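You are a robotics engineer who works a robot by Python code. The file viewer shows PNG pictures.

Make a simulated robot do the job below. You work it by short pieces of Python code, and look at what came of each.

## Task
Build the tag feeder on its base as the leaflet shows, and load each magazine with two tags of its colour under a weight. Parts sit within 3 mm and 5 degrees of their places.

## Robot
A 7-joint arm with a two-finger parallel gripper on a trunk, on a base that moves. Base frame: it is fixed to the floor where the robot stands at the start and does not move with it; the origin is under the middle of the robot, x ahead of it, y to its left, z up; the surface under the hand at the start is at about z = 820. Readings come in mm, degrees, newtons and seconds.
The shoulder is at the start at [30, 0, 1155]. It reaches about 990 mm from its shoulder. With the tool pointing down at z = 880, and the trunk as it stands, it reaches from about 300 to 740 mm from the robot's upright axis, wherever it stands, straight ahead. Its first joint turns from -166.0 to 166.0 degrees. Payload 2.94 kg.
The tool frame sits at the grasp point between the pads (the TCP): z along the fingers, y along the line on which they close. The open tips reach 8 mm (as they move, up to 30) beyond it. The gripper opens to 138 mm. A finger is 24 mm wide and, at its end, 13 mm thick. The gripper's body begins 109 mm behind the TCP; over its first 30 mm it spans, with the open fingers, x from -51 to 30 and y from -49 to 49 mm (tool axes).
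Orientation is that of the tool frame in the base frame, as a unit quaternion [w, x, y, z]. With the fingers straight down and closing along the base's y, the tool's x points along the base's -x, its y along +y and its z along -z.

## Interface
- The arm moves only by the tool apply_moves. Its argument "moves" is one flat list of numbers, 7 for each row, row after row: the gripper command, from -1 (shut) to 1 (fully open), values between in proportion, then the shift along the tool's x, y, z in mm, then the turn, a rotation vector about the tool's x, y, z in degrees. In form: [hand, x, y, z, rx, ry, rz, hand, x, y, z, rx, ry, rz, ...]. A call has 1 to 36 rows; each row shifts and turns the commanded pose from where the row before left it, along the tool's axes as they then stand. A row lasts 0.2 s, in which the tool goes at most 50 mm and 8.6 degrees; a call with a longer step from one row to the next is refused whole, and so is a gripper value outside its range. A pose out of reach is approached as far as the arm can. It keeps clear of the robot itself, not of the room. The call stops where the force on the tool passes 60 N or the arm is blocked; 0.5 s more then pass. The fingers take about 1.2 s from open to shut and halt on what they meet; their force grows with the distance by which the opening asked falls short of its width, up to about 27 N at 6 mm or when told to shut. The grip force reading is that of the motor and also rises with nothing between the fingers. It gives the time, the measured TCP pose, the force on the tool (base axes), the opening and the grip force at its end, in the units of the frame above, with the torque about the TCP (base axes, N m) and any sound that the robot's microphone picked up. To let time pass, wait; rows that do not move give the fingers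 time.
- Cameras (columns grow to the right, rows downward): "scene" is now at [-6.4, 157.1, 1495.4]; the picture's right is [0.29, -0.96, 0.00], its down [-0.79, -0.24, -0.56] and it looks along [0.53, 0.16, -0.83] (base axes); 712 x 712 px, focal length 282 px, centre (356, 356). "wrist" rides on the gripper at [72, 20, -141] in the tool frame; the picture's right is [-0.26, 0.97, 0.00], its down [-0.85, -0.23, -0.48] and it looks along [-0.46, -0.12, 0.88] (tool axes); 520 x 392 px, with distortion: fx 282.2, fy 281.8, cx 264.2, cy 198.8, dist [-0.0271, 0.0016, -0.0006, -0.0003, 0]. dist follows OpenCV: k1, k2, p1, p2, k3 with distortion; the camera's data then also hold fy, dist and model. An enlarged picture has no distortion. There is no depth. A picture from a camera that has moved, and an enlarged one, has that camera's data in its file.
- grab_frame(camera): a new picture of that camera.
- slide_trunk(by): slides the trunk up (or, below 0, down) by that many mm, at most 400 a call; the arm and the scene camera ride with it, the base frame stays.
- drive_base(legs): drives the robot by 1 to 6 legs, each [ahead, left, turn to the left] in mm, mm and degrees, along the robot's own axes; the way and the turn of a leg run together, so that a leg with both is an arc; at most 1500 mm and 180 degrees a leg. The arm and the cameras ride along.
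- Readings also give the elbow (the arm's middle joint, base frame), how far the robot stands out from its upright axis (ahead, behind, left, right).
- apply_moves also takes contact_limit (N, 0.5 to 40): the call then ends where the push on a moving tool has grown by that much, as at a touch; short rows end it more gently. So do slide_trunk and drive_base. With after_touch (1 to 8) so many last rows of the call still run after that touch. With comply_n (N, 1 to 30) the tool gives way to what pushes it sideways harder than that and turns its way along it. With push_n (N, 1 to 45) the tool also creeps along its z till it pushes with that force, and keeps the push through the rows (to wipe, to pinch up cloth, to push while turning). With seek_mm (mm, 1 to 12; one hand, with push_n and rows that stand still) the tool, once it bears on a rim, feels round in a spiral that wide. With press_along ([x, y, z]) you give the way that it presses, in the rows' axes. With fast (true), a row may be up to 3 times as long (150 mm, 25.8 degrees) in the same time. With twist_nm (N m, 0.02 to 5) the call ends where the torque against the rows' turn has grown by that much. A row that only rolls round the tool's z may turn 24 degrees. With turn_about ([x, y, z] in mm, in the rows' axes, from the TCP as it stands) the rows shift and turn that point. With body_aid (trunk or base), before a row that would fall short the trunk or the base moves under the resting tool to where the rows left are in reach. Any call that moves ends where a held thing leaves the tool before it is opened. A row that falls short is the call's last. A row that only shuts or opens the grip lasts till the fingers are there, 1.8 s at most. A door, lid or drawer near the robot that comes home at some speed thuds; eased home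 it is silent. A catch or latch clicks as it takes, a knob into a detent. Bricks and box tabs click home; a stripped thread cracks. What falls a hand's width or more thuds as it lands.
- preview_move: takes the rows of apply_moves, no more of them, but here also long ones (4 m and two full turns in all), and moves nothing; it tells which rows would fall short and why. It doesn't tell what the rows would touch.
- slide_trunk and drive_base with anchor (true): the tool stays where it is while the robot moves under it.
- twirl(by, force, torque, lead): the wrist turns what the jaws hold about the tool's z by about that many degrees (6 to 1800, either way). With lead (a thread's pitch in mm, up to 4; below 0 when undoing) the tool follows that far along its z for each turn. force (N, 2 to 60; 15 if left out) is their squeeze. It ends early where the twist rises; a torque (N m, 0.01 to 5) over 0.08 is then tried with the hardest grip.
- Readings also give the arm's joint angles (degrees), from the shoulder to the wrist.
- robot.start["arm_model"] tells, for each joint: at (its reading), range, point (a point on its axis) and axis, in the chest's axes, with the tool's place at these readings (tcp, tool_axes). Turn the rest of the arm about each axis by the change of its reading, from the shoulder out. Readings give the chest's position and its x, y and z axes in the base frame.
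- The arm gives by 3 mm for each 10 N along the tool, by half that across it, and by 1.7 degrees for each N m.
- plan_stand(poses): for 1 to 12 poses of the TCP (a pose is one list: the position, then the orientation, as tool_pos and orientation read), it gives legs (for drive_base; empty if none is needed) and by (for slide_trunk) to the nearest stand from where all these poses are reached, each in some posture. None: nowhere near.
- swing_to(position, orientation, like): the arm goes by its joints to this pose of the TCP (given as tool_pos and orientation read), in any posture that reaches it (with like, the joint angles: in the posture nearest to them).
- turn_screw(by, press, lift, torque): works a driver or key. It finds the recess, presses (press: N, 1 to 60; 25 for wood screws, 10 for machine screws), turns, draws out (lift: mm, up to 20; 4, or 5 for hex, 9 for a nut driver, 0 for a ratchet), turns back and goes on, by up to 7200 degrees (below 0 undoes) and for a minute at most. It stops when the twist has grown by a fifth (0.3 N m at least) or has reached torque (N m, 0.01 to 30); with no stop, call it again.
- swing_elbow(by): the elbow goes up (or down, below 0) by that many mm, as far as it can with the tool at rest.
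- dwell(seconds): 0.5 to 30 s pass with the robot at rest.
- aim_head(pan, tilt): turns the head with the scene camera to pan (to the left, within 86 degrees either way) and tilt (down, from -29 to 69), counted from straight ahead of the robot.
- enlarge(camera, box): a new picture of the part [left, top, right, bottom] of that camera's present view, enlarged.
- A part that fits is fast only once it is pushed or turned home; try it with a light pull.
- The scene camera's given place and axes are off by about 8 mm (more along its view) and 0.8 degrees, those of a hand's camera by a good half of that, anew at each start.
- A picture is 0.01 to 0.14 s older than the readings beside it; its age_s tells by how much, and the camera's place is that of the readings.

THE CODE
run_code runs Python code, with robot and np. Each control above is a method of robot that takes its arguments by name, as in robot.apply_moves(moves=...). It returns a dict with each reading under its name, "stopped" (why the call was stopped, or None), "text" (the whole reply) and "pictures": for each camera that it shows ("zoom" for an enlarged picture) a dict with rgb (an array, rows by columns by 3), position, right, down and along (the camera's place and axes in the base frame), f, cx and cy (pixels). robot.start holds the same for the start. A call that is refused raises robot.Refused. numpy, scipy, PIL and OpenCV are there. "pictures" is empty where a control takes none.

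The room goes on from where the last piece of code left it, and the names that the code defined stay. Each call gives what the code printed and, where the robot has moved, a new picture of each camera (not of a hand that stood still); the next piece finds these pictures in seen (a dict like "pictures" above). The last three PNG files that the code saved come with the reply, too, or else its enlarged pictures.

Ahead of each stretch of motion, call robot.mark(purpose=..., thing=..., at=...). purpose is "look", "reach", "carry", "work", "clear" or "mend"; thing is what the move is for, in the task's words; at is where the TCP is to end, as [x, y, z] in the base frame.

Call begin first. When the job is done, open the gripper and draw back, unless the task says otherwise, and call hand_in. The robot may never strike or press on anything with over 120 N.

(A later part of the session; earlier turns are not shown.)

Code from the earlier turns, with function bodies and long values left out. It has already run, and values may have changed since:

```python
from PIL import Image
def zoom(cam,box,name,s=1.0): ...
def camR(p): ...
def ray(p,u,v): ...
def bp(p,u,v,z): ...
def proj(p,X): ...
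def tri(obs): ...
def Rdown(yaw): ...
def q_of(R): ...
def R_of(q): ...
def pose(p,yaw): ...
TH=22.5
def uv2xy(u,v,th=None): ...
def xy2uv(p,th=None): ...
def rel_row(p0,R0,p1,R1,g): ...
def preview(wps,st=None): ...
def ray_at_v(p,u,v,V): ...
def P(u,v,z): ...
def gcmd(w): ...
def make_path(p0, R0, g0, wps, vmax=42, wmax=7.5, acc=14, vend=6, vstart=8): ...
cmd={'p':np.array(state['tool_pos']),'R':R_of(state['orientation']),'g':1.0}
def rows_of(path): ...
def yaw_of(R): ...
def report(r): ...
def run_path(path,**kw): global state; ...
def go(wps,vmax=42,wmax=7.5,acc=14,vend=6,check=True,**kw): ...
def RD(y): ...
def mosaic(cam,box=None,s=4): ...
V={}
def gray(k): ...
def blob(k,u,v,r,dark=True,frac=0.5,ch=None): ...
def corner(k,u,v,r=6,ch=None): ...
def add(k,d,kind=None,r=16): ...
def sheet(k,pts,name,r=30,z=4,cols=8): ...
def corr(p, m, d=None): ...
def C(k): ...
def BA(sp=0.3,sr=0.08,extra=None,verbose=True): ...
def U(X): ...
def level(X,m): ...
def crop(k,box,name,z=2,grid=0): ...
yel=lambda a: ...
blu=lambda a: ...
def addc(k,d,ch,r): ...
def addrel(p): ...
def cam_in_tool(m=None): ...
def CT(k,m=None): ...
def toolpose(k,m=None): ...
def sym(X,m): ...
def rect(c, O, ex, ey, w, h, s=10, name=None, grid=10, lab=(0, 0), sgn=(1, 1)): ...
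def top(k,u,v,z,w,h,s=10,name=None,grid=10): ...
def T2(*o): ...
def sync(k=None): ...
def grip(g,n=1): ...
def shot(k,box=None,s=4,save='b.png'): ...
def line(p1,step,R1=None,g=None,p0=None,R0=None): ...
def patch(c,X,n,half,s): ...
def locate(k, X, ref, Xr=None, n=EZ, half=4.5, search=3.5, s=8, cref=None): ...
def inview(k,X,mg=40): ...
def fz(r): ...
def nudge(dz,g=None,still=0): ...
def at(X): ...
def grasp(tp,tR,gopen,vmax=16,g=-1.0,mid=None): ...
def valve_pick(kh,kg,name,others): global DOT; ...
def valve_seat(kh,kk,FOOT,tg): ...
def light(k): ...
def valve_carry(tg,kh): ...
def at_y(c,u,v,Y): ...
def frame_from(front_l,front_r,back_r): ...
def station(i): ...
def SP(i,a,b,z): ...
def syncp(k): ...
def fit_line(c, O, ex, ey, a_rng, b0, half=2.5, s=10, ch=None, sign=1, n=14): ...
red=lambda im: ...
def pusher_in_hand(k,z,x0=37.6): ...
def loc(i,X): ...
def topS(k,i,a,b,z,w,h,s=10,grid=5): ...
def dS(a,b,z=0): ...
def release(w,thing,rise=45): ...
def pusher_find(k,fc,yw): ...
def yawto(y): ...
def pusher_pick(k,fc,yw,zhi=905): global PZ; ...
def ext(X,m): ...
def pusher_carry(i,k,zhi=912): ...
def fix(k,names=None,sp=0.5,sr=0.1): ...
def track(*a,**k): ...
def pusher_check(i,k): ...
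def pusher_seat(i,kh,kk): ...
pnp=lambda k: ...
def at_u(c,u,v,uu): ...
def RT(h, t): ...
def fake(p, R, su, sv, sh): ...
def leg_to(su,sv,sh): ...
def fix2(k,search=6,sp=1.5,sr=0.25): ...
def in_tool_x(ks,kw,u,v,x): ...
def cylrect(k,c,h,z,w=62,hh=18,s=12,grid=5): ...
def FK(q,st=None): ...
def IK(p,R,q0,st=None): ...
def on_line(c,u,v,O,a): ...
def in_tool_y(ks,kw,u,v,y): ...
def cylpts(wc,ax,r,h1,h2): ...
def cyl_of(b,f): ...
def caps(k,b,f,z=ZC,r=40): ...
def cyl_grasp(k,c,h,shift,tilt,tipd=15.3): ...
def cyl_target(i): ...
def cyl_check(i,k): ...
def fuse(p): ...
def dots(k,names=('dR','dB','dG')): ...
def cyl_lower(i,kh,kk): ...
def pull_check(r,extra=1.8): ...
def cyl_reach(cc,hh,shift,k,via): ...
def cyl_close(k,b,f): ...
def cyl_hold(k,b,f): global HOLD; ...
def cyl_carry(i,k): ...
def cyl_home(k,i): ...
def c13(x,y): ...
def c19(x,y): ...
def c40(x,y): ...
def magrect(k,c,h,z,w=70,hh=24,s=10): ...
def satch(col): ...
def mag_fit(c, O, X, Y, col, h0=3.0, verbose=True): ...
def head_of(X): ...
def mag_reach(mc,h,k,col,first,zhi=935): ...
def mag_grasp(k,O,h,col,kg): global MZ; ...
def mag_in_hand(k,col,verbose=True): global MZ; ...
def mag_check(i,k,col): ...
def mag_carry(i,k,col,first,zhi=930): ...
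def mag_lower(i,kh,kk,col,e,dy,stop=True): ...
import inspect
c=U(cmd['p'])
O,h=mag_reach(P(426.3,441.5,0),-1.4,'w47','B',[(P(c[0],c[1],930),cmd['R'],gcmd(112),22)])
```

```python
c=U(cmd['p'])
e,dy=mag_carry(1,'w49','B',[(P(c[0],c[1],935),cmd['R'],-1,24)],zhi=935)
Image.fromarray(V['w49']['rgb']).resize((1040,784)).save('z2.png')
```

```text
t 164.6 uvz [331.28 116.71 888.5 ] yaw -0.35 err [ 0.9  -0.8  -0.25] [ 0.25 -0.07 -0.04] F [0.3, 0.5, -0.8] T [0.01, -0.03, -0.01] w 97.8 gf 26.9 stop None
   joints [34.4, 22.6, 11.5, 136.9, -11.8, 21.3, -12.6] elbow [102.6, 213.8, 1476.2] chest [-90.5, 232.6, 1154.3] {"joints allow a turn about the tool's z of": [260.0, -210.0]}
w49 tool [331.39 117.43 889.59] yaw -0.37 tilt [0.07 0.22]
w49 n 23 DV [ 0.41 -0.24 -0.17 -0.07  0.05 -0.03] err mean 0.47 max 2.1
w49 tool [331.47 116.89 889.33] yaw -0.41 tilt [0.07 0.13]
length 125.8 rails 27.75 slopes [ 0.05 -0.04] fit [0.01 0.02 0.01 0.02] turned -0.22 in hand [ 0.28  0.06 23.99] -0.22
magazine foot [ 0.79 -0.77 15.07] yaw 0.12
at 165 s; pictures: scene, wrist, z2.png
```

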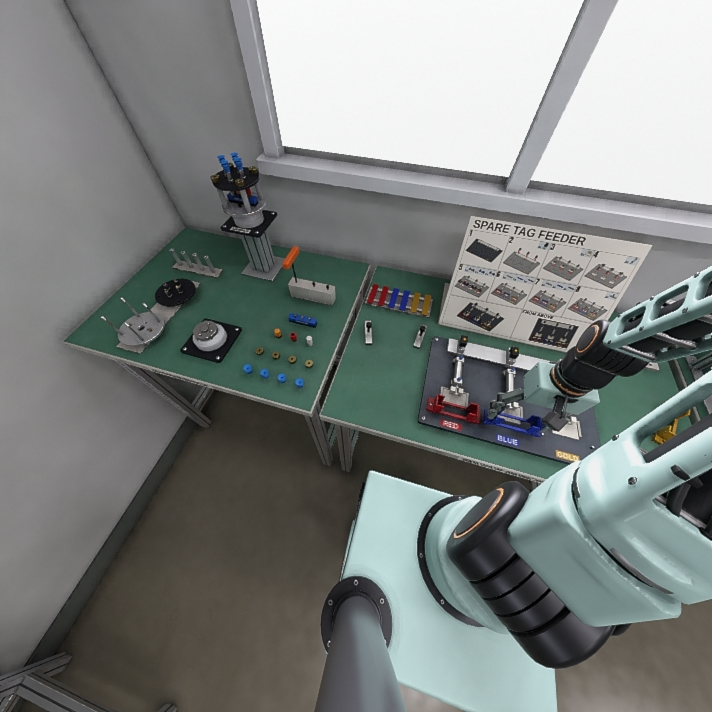

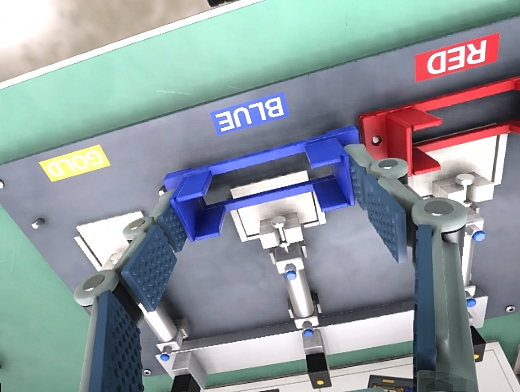

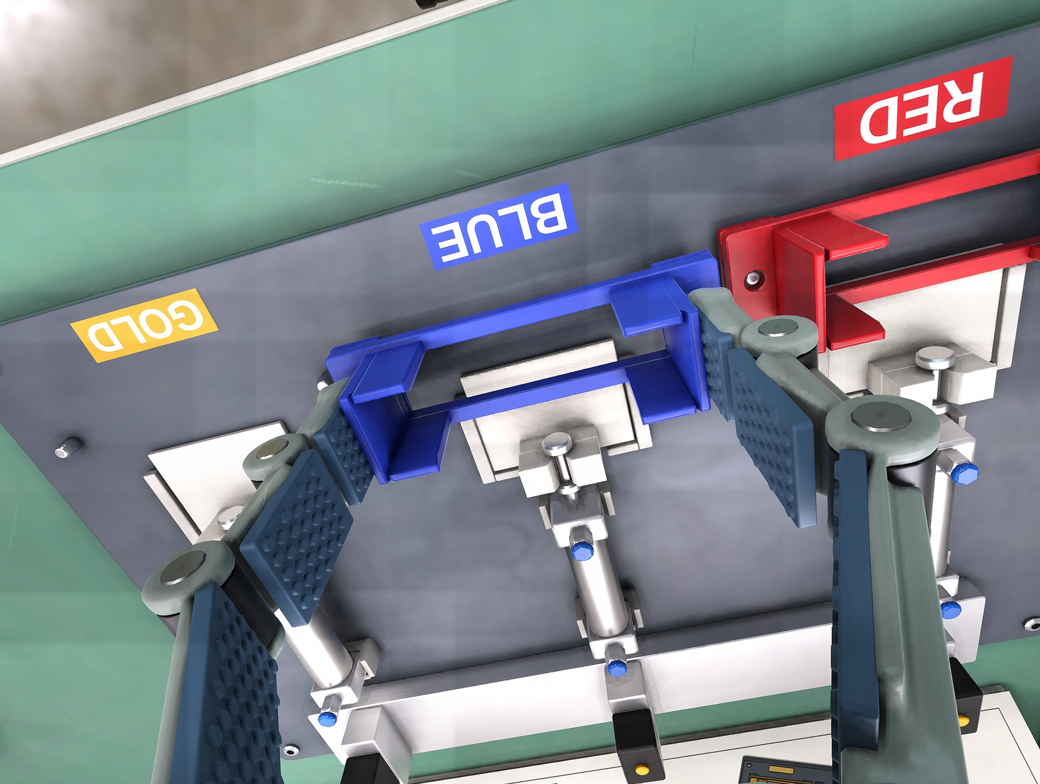

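```python
res=mag_lower(1,'w49','w50','B',e,dy,stop=False)
Image.fromarray(V['w50s']['rgb']).resize((1040,580)).save('z2.png')
```

```text
t 166.8 uvz [330.55 118.09 874.4 ] yaw -0.24 err [-0.29  0.34  3.64] [0.11 0.02 0.17] F [0.3, -0.3, -0.1] T [-0.03, 0.0, -0.01] w 97.8 gf 26.6 stop stopped in row 9: the force on the tool changed by as much as was asked; the commanded pose now lies on the row's line, as far along as the tool got
   joints [33.0, 25.0, 10.0, 137.1, -12.9, 18.6, -11.5] elbow [117.1, 216.7, 1467.4] chest [-90.3, 232.6, 1154.3] {"joints allow a turn about the tool's z of": [260.0, -210.0], 'stopped in row 9': "the force on the tool changed by as much as was asked; the commanded pose now lies on the row's line, as far along as the tool got"}
w50s tool [330.37 117.94 874.27] yaw -0.32 tilt [-0.02  0.11]
w50s n 21 DV [-0.04 -0.11  0.13 -0.01 -0.02 -0.03] err mean 0.43 max 2.2
w50s tool [330.32 117.77 874.42] yaw -0.35 tilt [0.04 0.1 ]
length 125.81 rails 27.79 slopes [-0.03  0.03] fit [0.01 0.01 0.01 0.  ] turned -0.15 in hand [ 0.16 -0.02 24.29] -0.15
magazine foot [-0.27  0.01 -0.14] yaw 0.11
at 167 s; pictures: scene, wrist, z2.png
```

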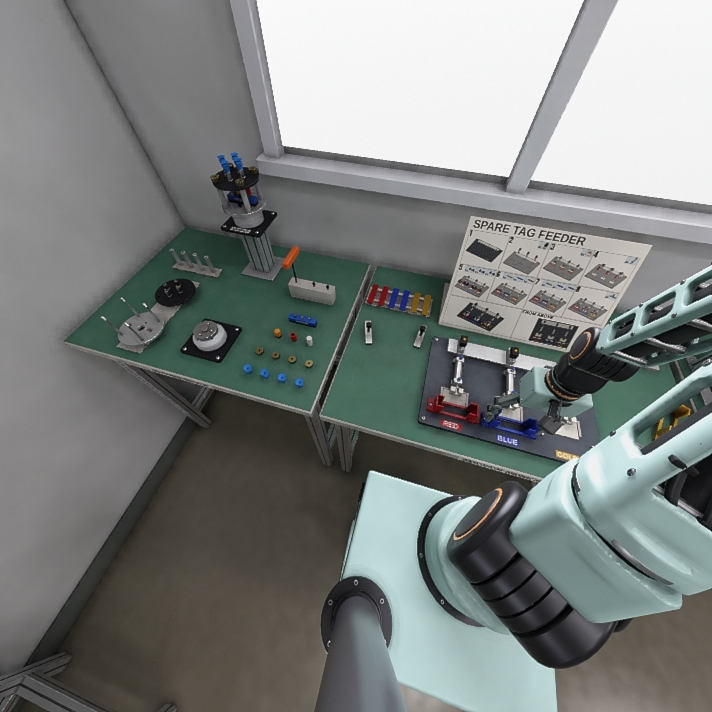

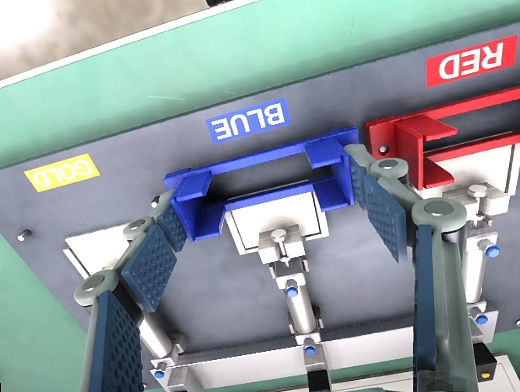

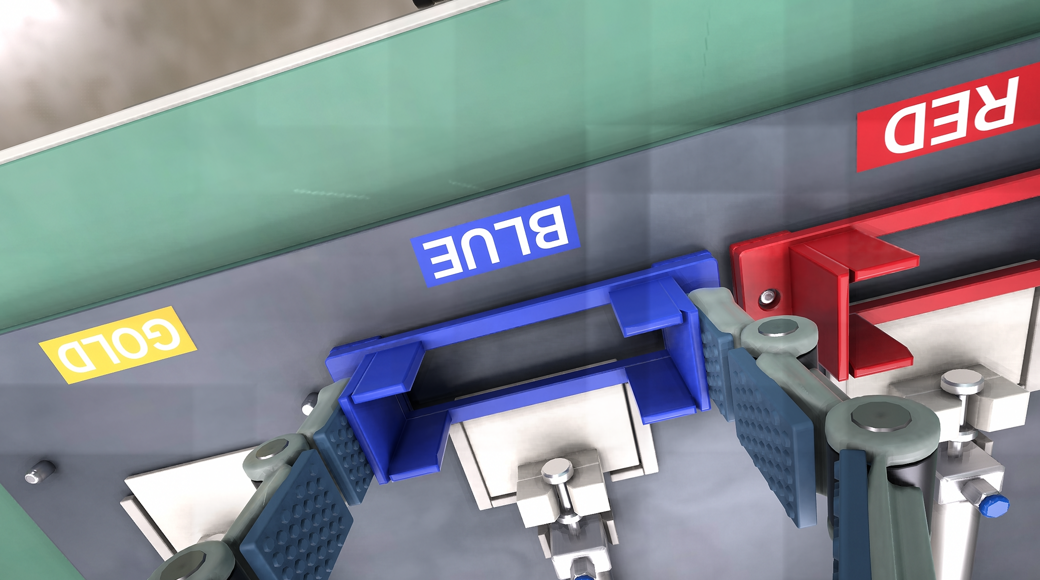

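```python
release(110,'blue magazine')
for k,v in V.items():
    if v.get('cam')=='wrist':
        try:
            p,R=toolpose(k);u=U(p)
            if u[1]<-40: print(k,u,round(yaw_of(R)-TH,1),v['rgb'].shape)
        except Exception as ex: print(k,ex)
    else: print(k,'scene',v['rgb'].shape,U(np.array(v['position'])))
```

```text
t 167.3 uvz [330.96 118.03 875.2 ] yaw -0.24 err [0.4 0.1 0.8] [0. 0. 0.] F [0.1, -0.6, -0.2] T [0.0, 0.0, 0.01] w 110.3 gf 0.1 stop None
   joints [32.8, 25.1, 10.0, 137.0, -12.9, 18.7, -11.4] elbow [119.5, 215.9, 1466.8] chest [-90.3, 232.6, 1154.3] {'mean force': [0.16, -0.02, 0.11], "joints allow a turn about the tool's z of": [260.0, -210.0]}
tmp tool [331.11 118.2  874.8 ] yaw -0.36
s0 scene (1320, 2100, 3) [  54.21  147.59 1495.4 ]
w2 [ 637.51 -170.31  944.56] -0.0 (1568, 2080, 3)
s2 scene (1440, 1440, 3) [  54.21  147.59 1494.8 ]
w3 [ 639.49 -168.77  876.33] -0.4 (784, 1040, 3)
w7 [ 639.9  -218.34  900.34] -0.4 (920, 1440, 3)
w8 [ 637.73 -219.64  876.16] -0.0 (960, 1360, 3)
w11 [ 639.41 -270.16  906.47] -0.4 (1568, 2080, 3)
w12 [ 637.84 -269.18  876.03] -0.1 (960, 1360, 3)
w15 [ 572.2  -230.79  891.44] 70.8 (1568, 2080, 3)
s17 scene (714, 714, 3) [  54.21  147.59 1496.2 ]
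w19 [ 393.56 -140.85  881.13] 2.1 (1568, 2080, 3)
s24 scene (540, 2136, 3) [  54.21  147.59 1496.2 ]
s24a scene (714, 714, 3) [  54.21  147.59 1496.2 ]
s25 scene (1360, 1680, 3) [  76.24  254.61 1496.2 ]
s26 scene (1000, 1000, 3) [  76.43  255.07 1496.8 ]
w33 [ 715.82 -220.93  880.51] 84.1 (1568, 2080, 3)
w34 [ 723.61 -221.1   852.41] 84.1 (920, 1280, 3)
w38 [ 772.02 -234.78  878.8 ] 96.7 (1568, 2080, 3)
w39 [ 776.22 -233.99  853.27] 97.2 (920, 1280, 3)
w42 [ 522.62 -167.02  892.1 ] 89.5 (1568, 2080, 3)
w43 [ 521.32 -167.99  862.99] 89.5 (680, 1600, 3)
at 167 s; pictures: scene, wrist
```

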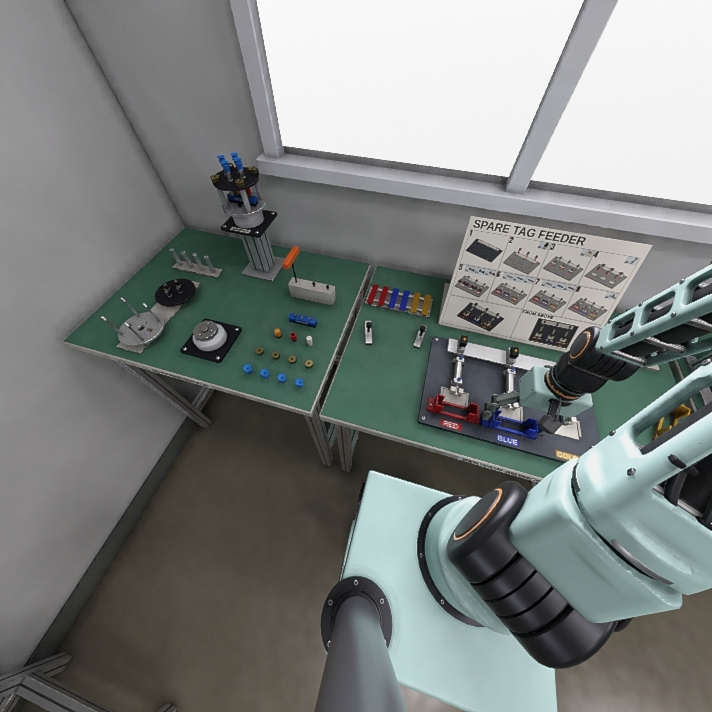

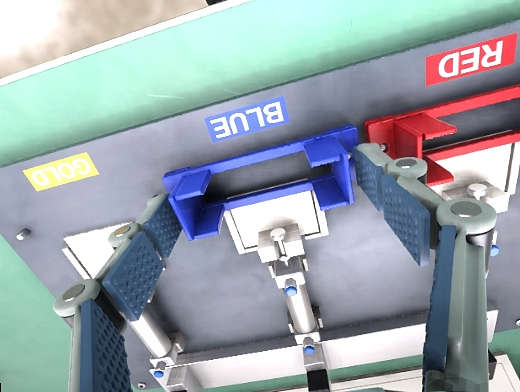

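```python
Image.fromarray(V['s0']['rgb']).resize((1400,880)).save('z1.png')
Image.fromarray(V['w42']['rgb']).resize((1040,784)).save('z2.png')
Image.fromarray(V['w11']['rgb']).resize((1040,784)).save('z3.png')
```

```text
at 167 s; pictures: z1.png, z2.png, z3.png
```

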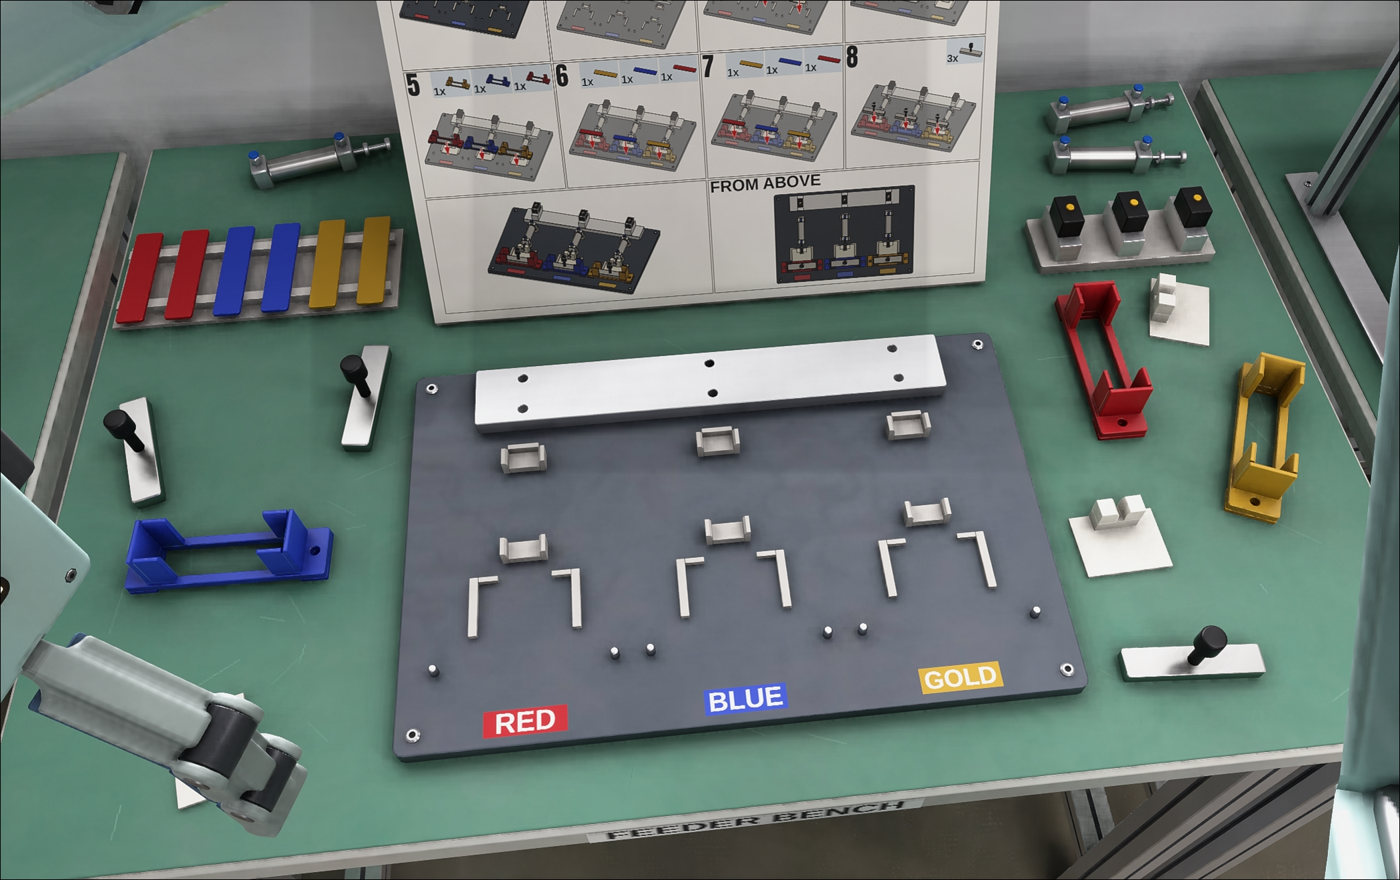

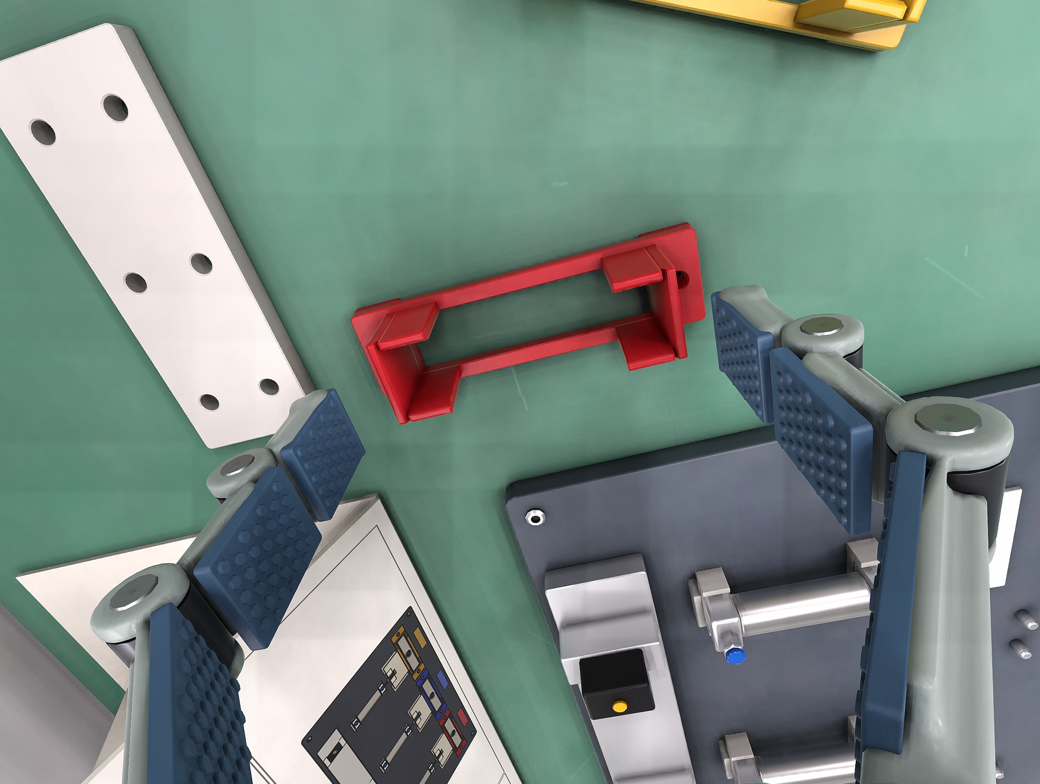

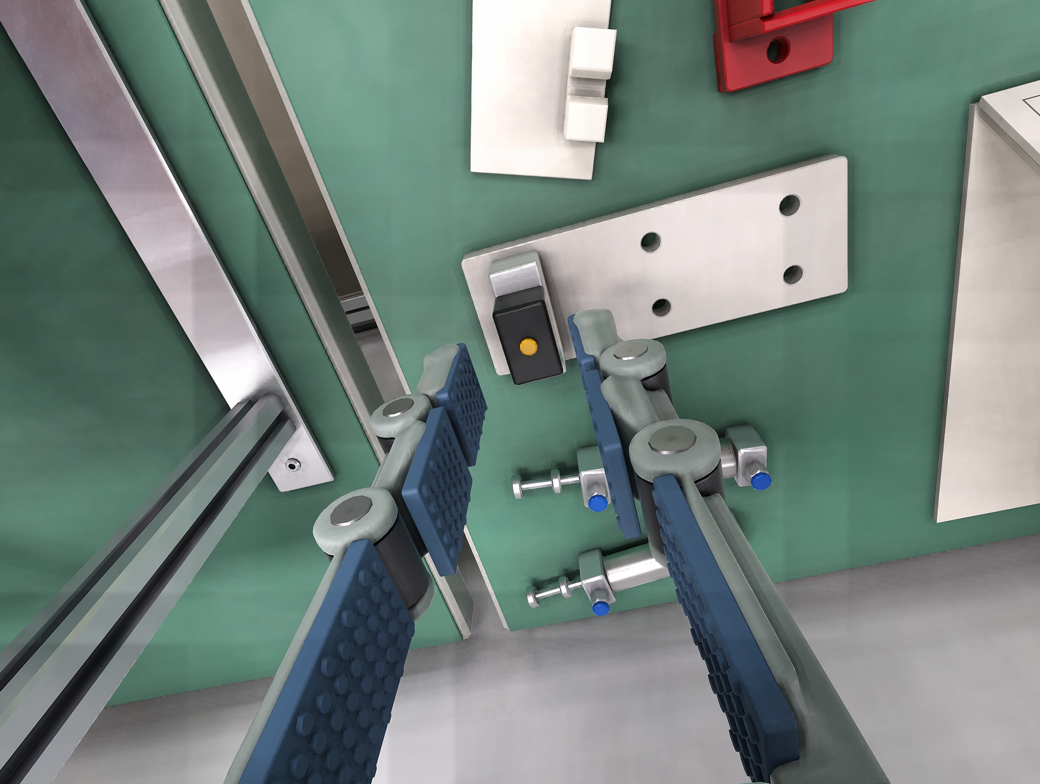

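```python
Image.fromarray(V['s2']['rgb']).resize((1000,1000)).save('z1.png')
Image.fromarray(robot.start['pictures']['scene']['rgb']).resize((1424,1424),Image.LANCZOS).crop((700,300,1424,1100)).save('z2.png')
Image.fromarray(V['w15']['rgb']).resize((1040,784)).save('z3.png')
```

```text
at 167 s; pictures: z1.png, z2.png, z3.png
```

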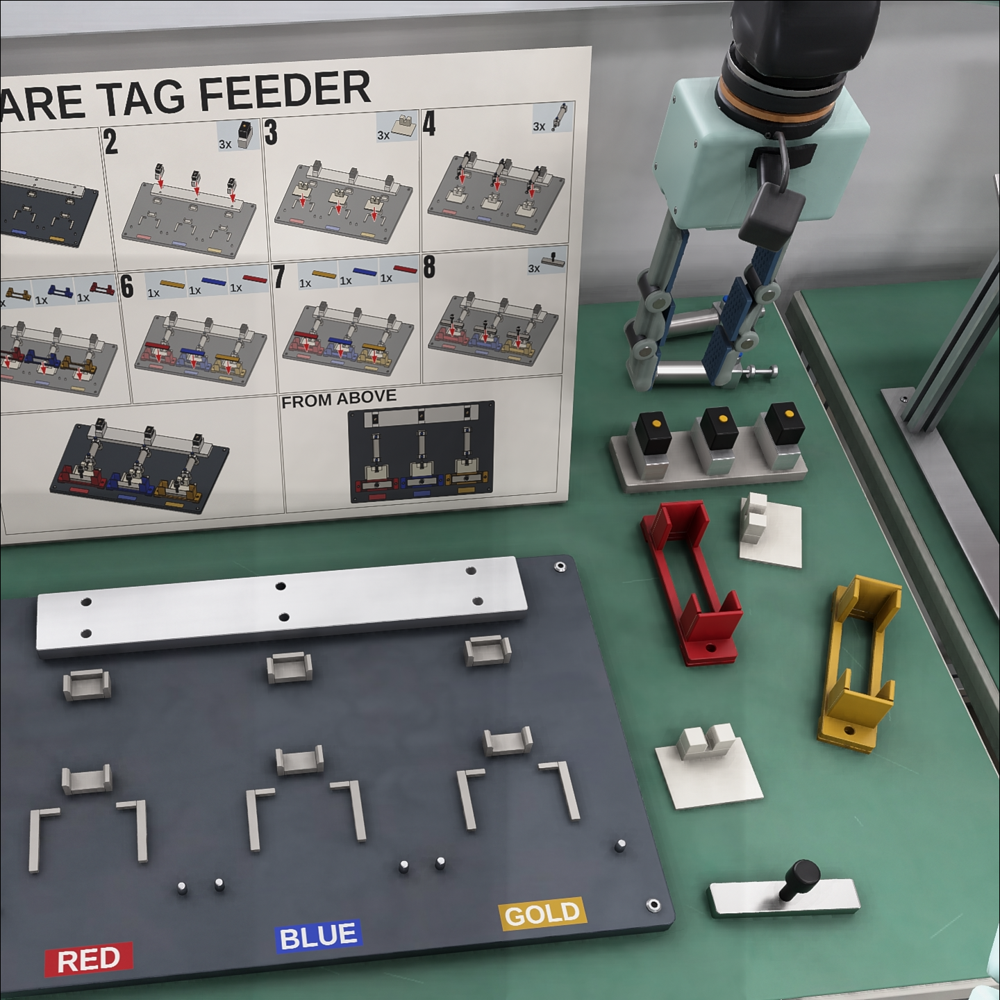

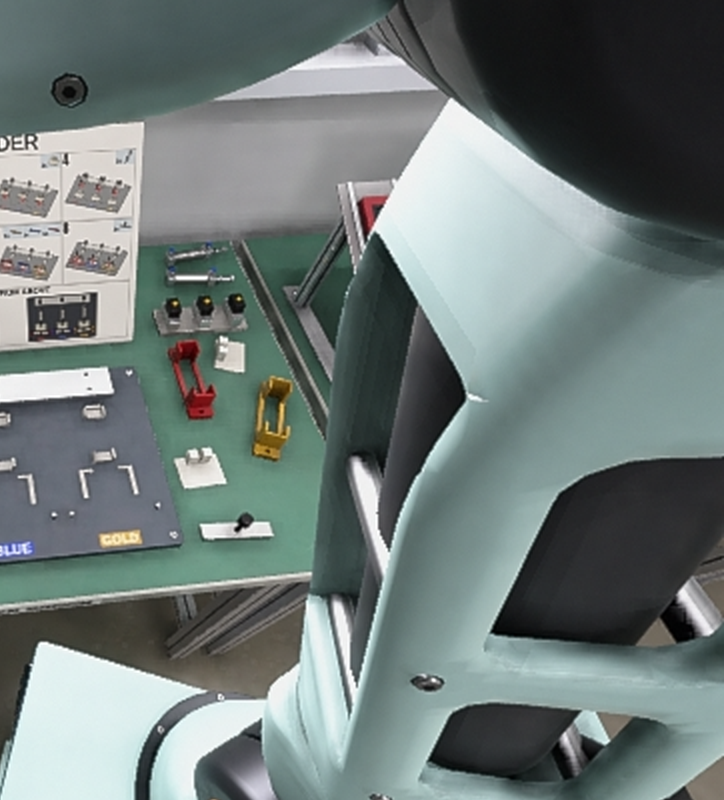

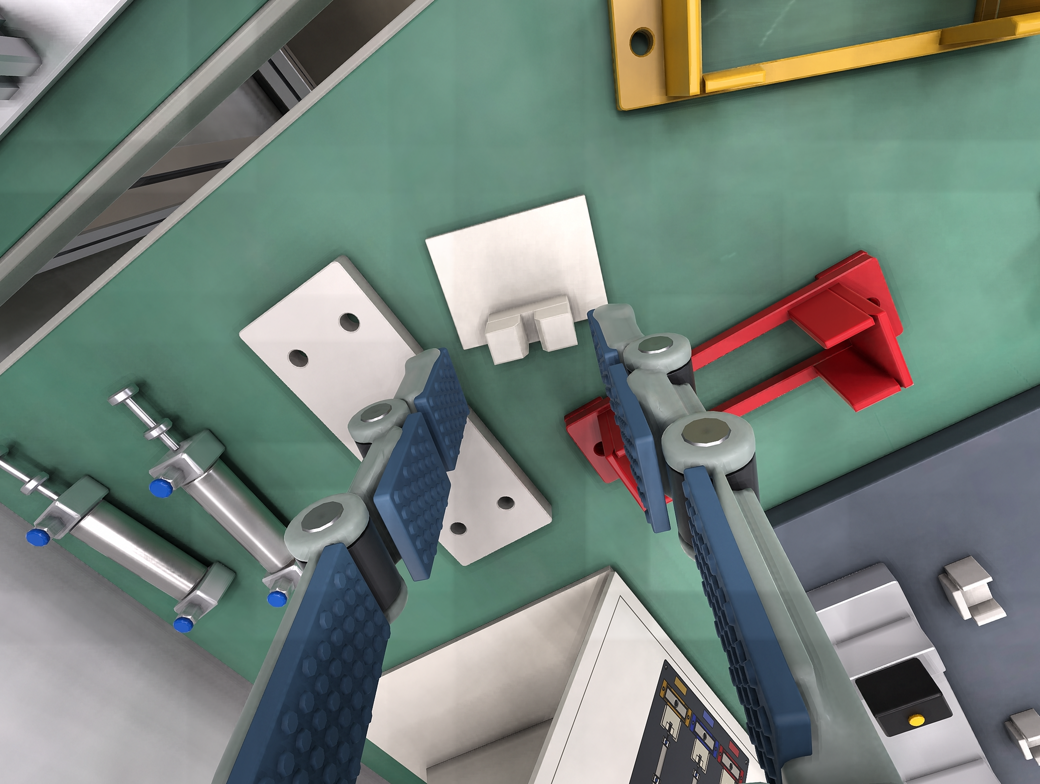

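```python
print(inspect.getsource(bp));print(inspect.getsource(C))
cs=dict(robot.start['pictures']['scene'])
try:
    V['st']=dict(cs);V['st']['cam']='scene';c0=C('st')
except Exception as ex:
    print(ex);c0=cs
for z in (980,1000,1024,1040,1060):
    print(z,[U(bp(c0,np.array([(x+700)/2,(y+300)/2]),z)).round(0) for x,y in [(337,184),(356,270)]])
print([U(bp(c0,np.array([(x+700)/2,(y+300)/2]),833)).round(0) for x,y in [(283,288),(296,303),(305,303)]])
```

```text
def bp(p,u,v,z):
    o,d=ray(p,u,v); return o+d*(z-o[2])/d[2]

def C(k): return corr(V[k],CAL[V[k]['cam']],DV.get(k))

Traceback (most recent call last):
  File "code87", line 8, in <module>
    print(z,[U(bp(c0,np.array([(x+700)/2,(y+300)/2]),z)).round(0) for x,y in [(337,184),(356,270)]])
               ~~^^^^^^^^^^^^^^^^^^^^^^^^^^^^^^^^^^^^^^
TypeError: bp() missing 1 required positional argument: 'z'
at 167 s; pictures: none, as the robot has not moved
```

```python
for z in (980,1000,1024,1040,1060):
    print(z,[U(bp(c0,(x+700)/2,(y+300)/2,z)).round(0) for x,y in [(337,184),(356,270)]])
print([U(bp(c0,(x+700)/2,(y+300)/2,833)).round(0) for x,y in [(283,288),(296,303),(305,303)]])
V.pop('st',None)
```

```text
980 [array([ 759., -427.,  980.]), array([ 576., -372.,  980.])]
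1000 [array([ 732., -405., 1000.]), array([ 557., -352., 1000.])]
1024 [array([ 700., -378., 1024.]), array([ 533., -328., 1024.])]
1040 [array([ 678., -361., 1040.]), array([ 517., -312., 1040.])]
1060 [array([ 651., -338., 1060.]), array([ 497., -292., 1060.])]
[array([ 694., -379.,  833.]), array([ 658., -388.,  833.]), array([ 657., -402.,  833.])]
at 167 s; pictures: none, as the robot has not moved
```

```python
c=U(cmd['p'])
O,h=mag_reach(P(444.6,-262.4,0),65.5,'w51','G',[(P(c[0],c[1],930),cmd['R'],gcmd(112),22)])
Image.fromarray(V['w51']['rgb']).resize((1040,784)).save('z2.png')
```

```text
t 170.8 uvz [ 444.7  -263.54  893.5 ] yaw 65.72 err [ 0.53 -1.02  0.5 ] [-0.32  0.01  0.22] F [0.7, -0.6, 0.1] T [0.0, 0.01, 0.01] w 110.7 gf 0.1 stop None
   joints [61.4, 62.7, 22.3, 57.2, -22.3, 63.7, -106.3] elbow [204.5, 39.2, 1293.6] chest [-90.4, 232.6, 1154.3] {"joints allow a turn about the tool's z of": [310.0, -80.0]}
w51 tool [ 444.39 -262.95  893.71] yaw 65.63 tilt [-0.05 -0.24]
w51 n 1 DV [ 0.34 -0.1   0.02 -0.01 -0.04 -0.08] err mean 0.27 max 0.3
w51 tool [ 444.83 -263.3   893.73] yaw 65.55 tilt [-0.1  -0.23]
length 125.74 rails 27.92 slopes [-0.06  0.07] fit [0.02 0.03 0.   0.01] turned 0.33
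[ 444.73 -261.85  838.4 ] 65.16715339868
at 171 s; pictures: scene, wrist, z1.png, z2.png
```

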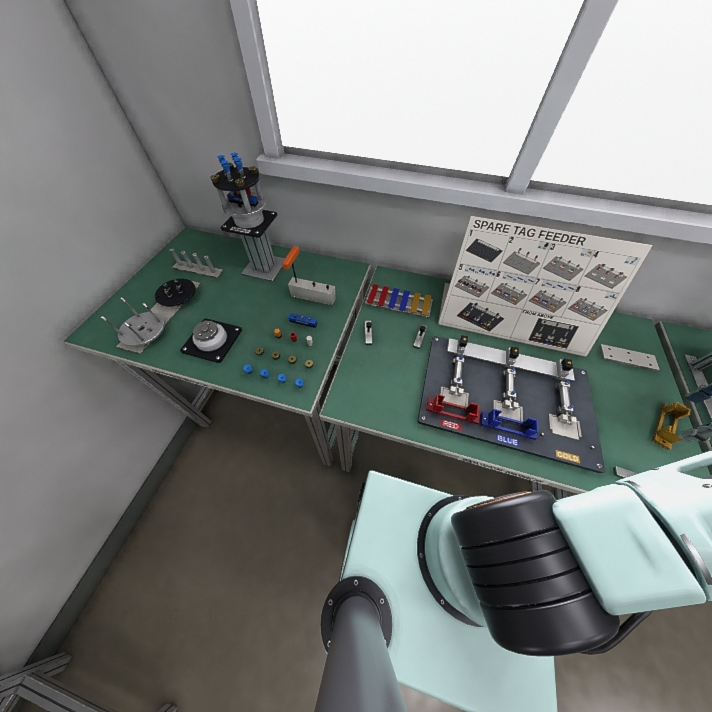

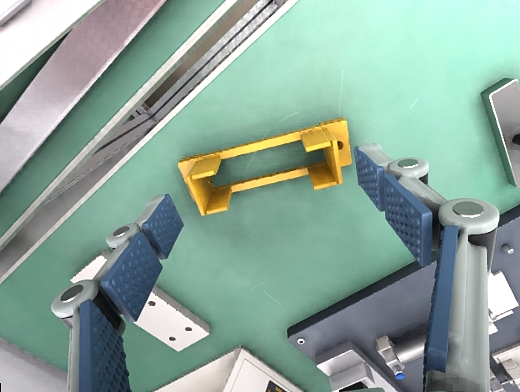

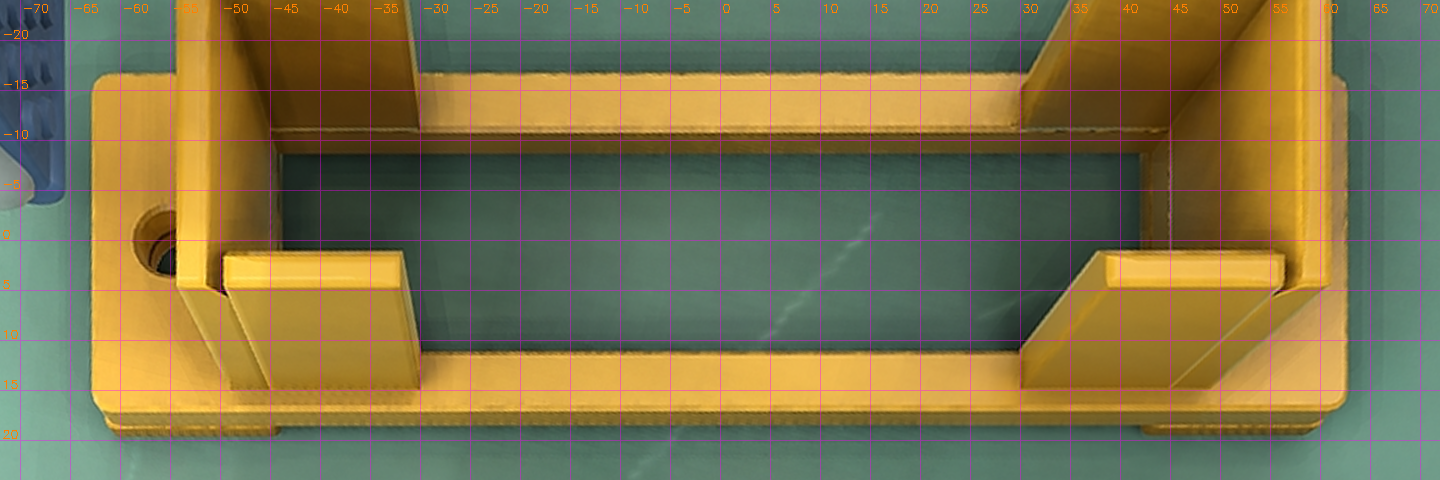

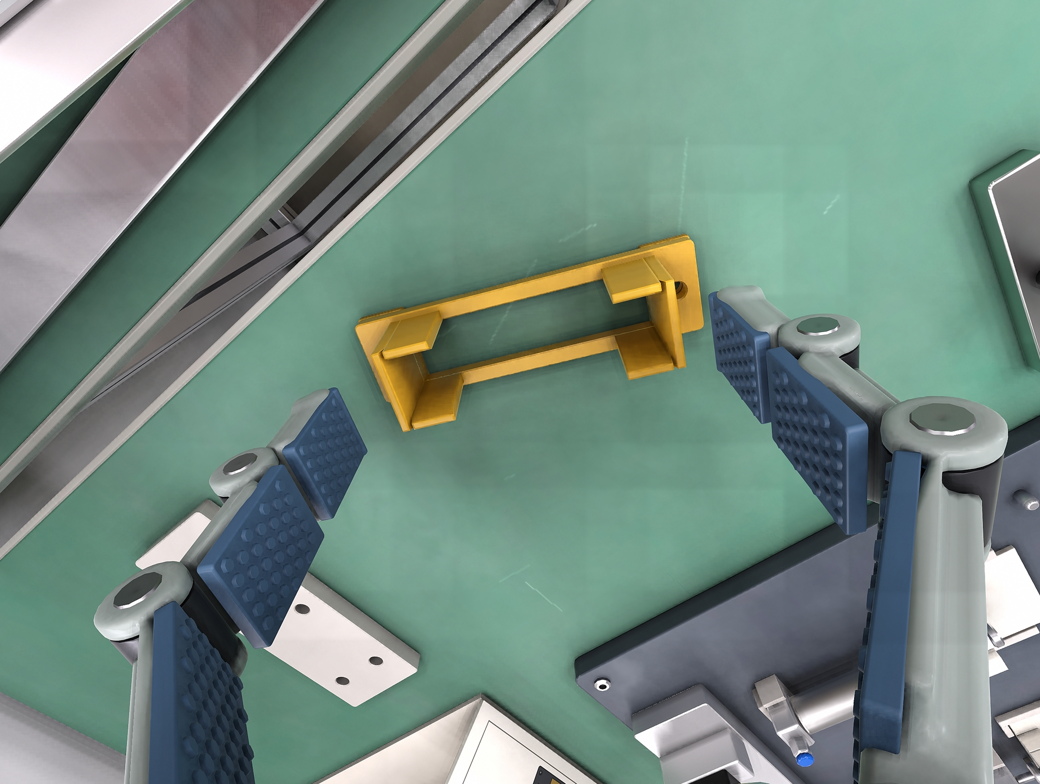

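```python
V['s51']=mosaic('scene',[355,270,475,360],6)
mag_grasp('w51',O,h,'G','w52')
Image.fromarray(V['s51']['rgb']).save('z1.png')
```

```text
t 173.0 uvz [ 444.88 -260.48  862.7 ] yaw 65.15 err [-0.38  1.32 -0.3 ] [-0.24 -0.08 -0.02] F [-1.1, 0.0, -0.7] T [0.03, 0.02, -0.01] w 98.0 gf 27.1 stop None
   joints [61.0, 65.1, 21.5, 57.7, -22.6, 60.7, -105.4] elbow [210.4, 37.8, 1277.9] chest [-90.4, 232.6, 1154.3] {"joints allow a turn about the tool's z of": [310.0, -80.0]}
w52 tool [ 444.84 -260.63  863.05] yaw 65.09 tilt [ 0.05 -0.26]
length 125.54 rails 27.97 slopes [-0.01  0.02] fit [0.02 0.01 0.   0.01] turned -0.03
in hand [ 0.48  0.03 24.65] -0.02872247354312782
at 173 s; pictures: scene, wrist, z1.png
```

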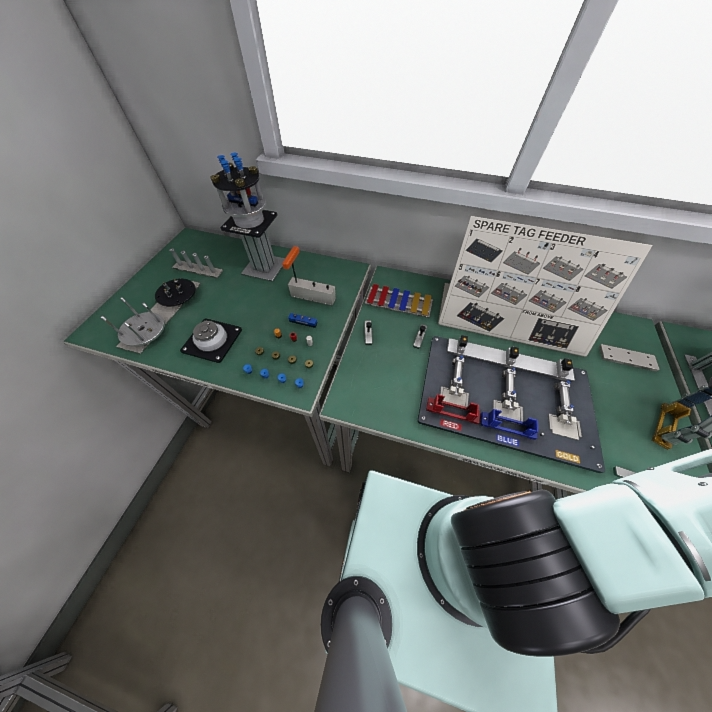

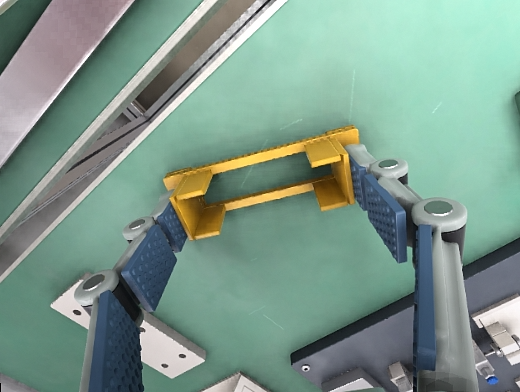

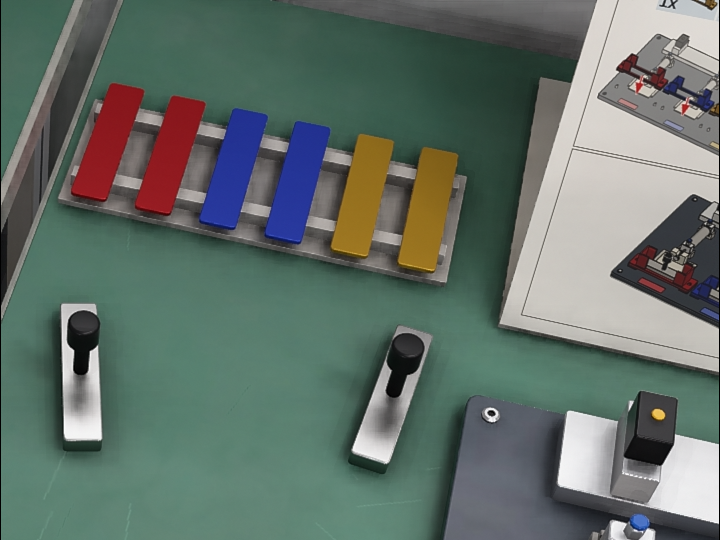

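```python
c=U(cmd['p'])
e,dy=mag_carry(2,'w53','G',[(P(c[0],c[1],935),cmd['R'],-1,24)],zhi=933)
Image.fromarray(V['w53']['rgb']).resize((1040,784)).save('z2.png')
```

```text
t 176.2 uvz [330.46 -14.35 888.7 ] yaw -0.24 err [ 0.45  0.02 -1.22] [-0.36  0.05  0.07] F [-0.7, -0.2, -0.2] T [0.01, -0.01, -0.02] w 98.0 gf 26.2 stop None
   joints [49.5, 29.0, 9.3, 123.7, -10.1, 28.0, -32.4] elbow [120.6, 155.2, 1453.9] chest [-91.7, 232.4, 1156.3] {"joints allow a turn about the tool's z of": [270.0, -190.0]}
w53 tool [329.74 -15.26 889.56] yaw -0.26 tilt [-0.09 -0.29]
w53 n 13 DV [-0.18  0.11 -0.34  0.05  0.04  0.04] err mean 0.3 max 1.1
w53 tool [329.59 -14.9  889.18] yaw -0.22 tilt [-0.21 -0.17]
length 125.79 rails 27.78 slopes [ 0.08 -0.09] fit [0.02 0.02 0.02 0.01] turned -0.17 in hand [ 0.51  0.17 24.73] -0.17
magazine foot [-0.78 -0.63 14.18] yaw 0.26
at 176 s; pictures: scene, wrist, z2.png
```

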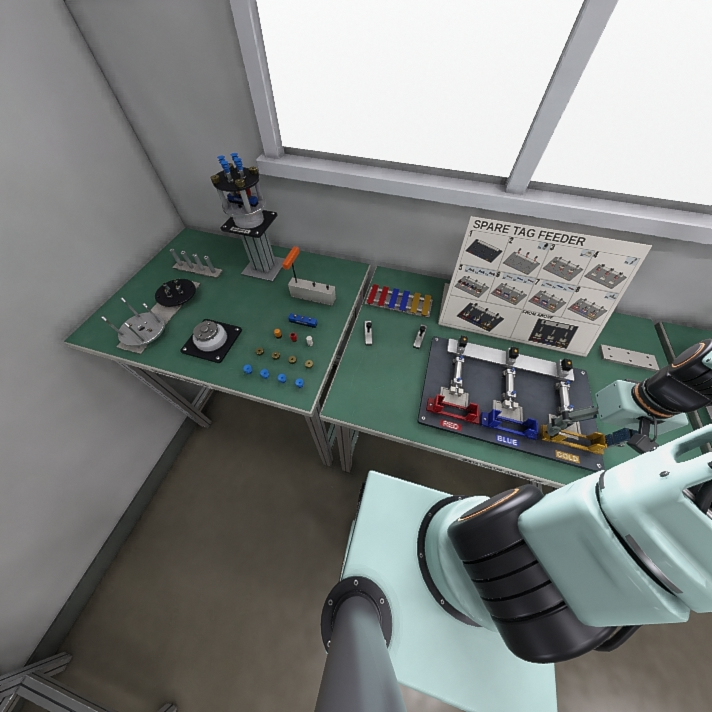

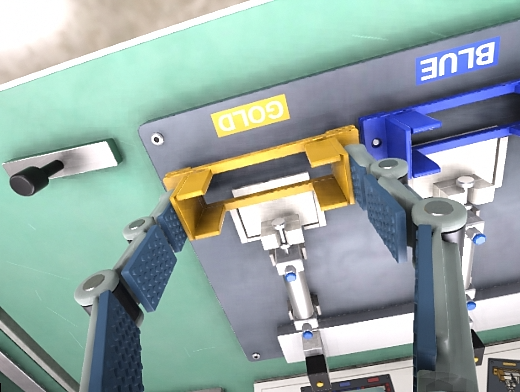

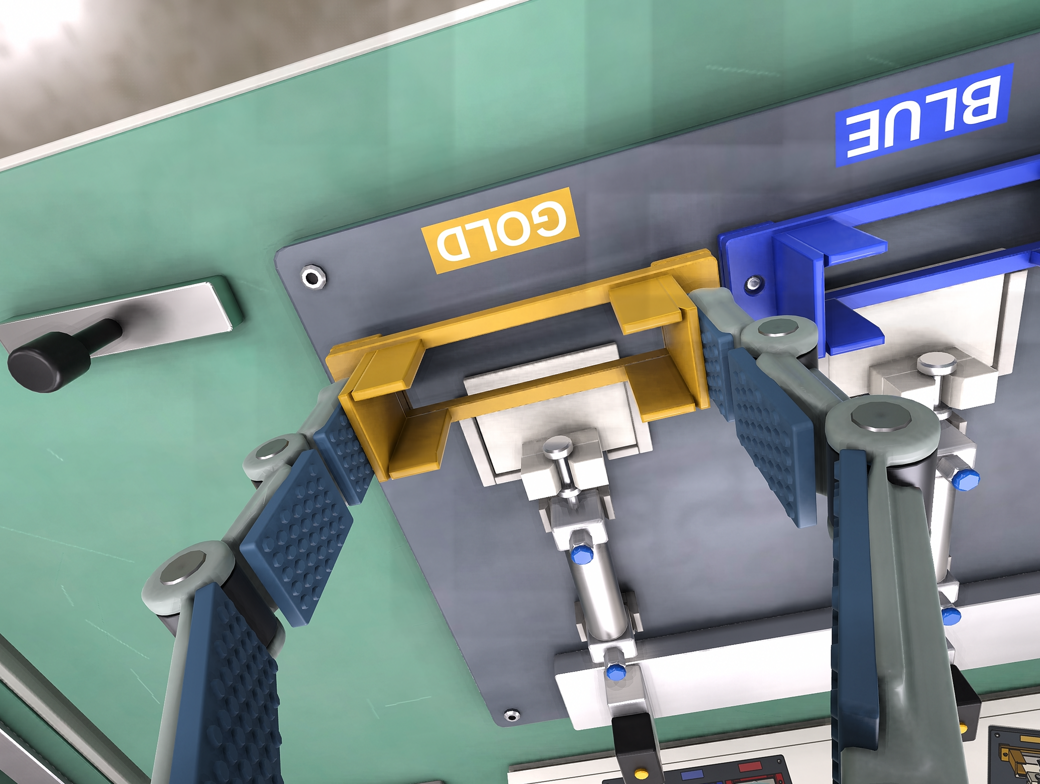

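```python
res=mag_lower(2,'w53','w54','G',e,0.0,stop=False)
Image.fromarray(V['w54s']['rgb']).resize((1040,580)).save('z2.png')
```

```text
t 178.6 uvz [330.07 -14.52 875.3 ] yaw -0.13 err [-0.19 -0.35  3.8 ] [-0.25  0.07  0.09] F [-0.6, -0.5, 0.3] T [0.02, 0.02, 0.02] w 98.0 gf 26.6 stop stopped in row 9: the force on the tool changed by as much as was asked; the commanded pose now lies on the row's line, as far along as the tool got
   joints [48.9, 31.1, 8.7, 123.6, -10.6, 26.1, -32.0] elbow [128.7, 149.3, 1449.0] chest [-91.8, 232.4, 1156.2] {"joints allow a turn about the tool's z of": [270.0, -190.0], 'stopped in row 9': "the force on the tool changed by as much as was asked; the commanded pose now lies on the row's line, as far along as the tool got"}
w54s tool [330.28 -14.6  875.27] yaw -0.15 tilt [-0.1  -0.18]
w54s n 12 DV [-0.12  0.07 -0.24  0.03  0.03 -0.02] err mean 0.31 max 1.0
w54s tool [330.15 -14.41 875.  ] yaw -0.17 tilt [-0.18 -0.09]
length 125.78 rails 27.82 slopes [-0.01  0.01] fit [0.01 0.01 0.02 0.  ] turned -0.08 in hand [ 0.46  0.04 24.9 ] -0.08
magazine foot [-0.15 -0.23 -0.17] yaw 0.22
at 179 s; pictures: scene, wrist, z2.png
```

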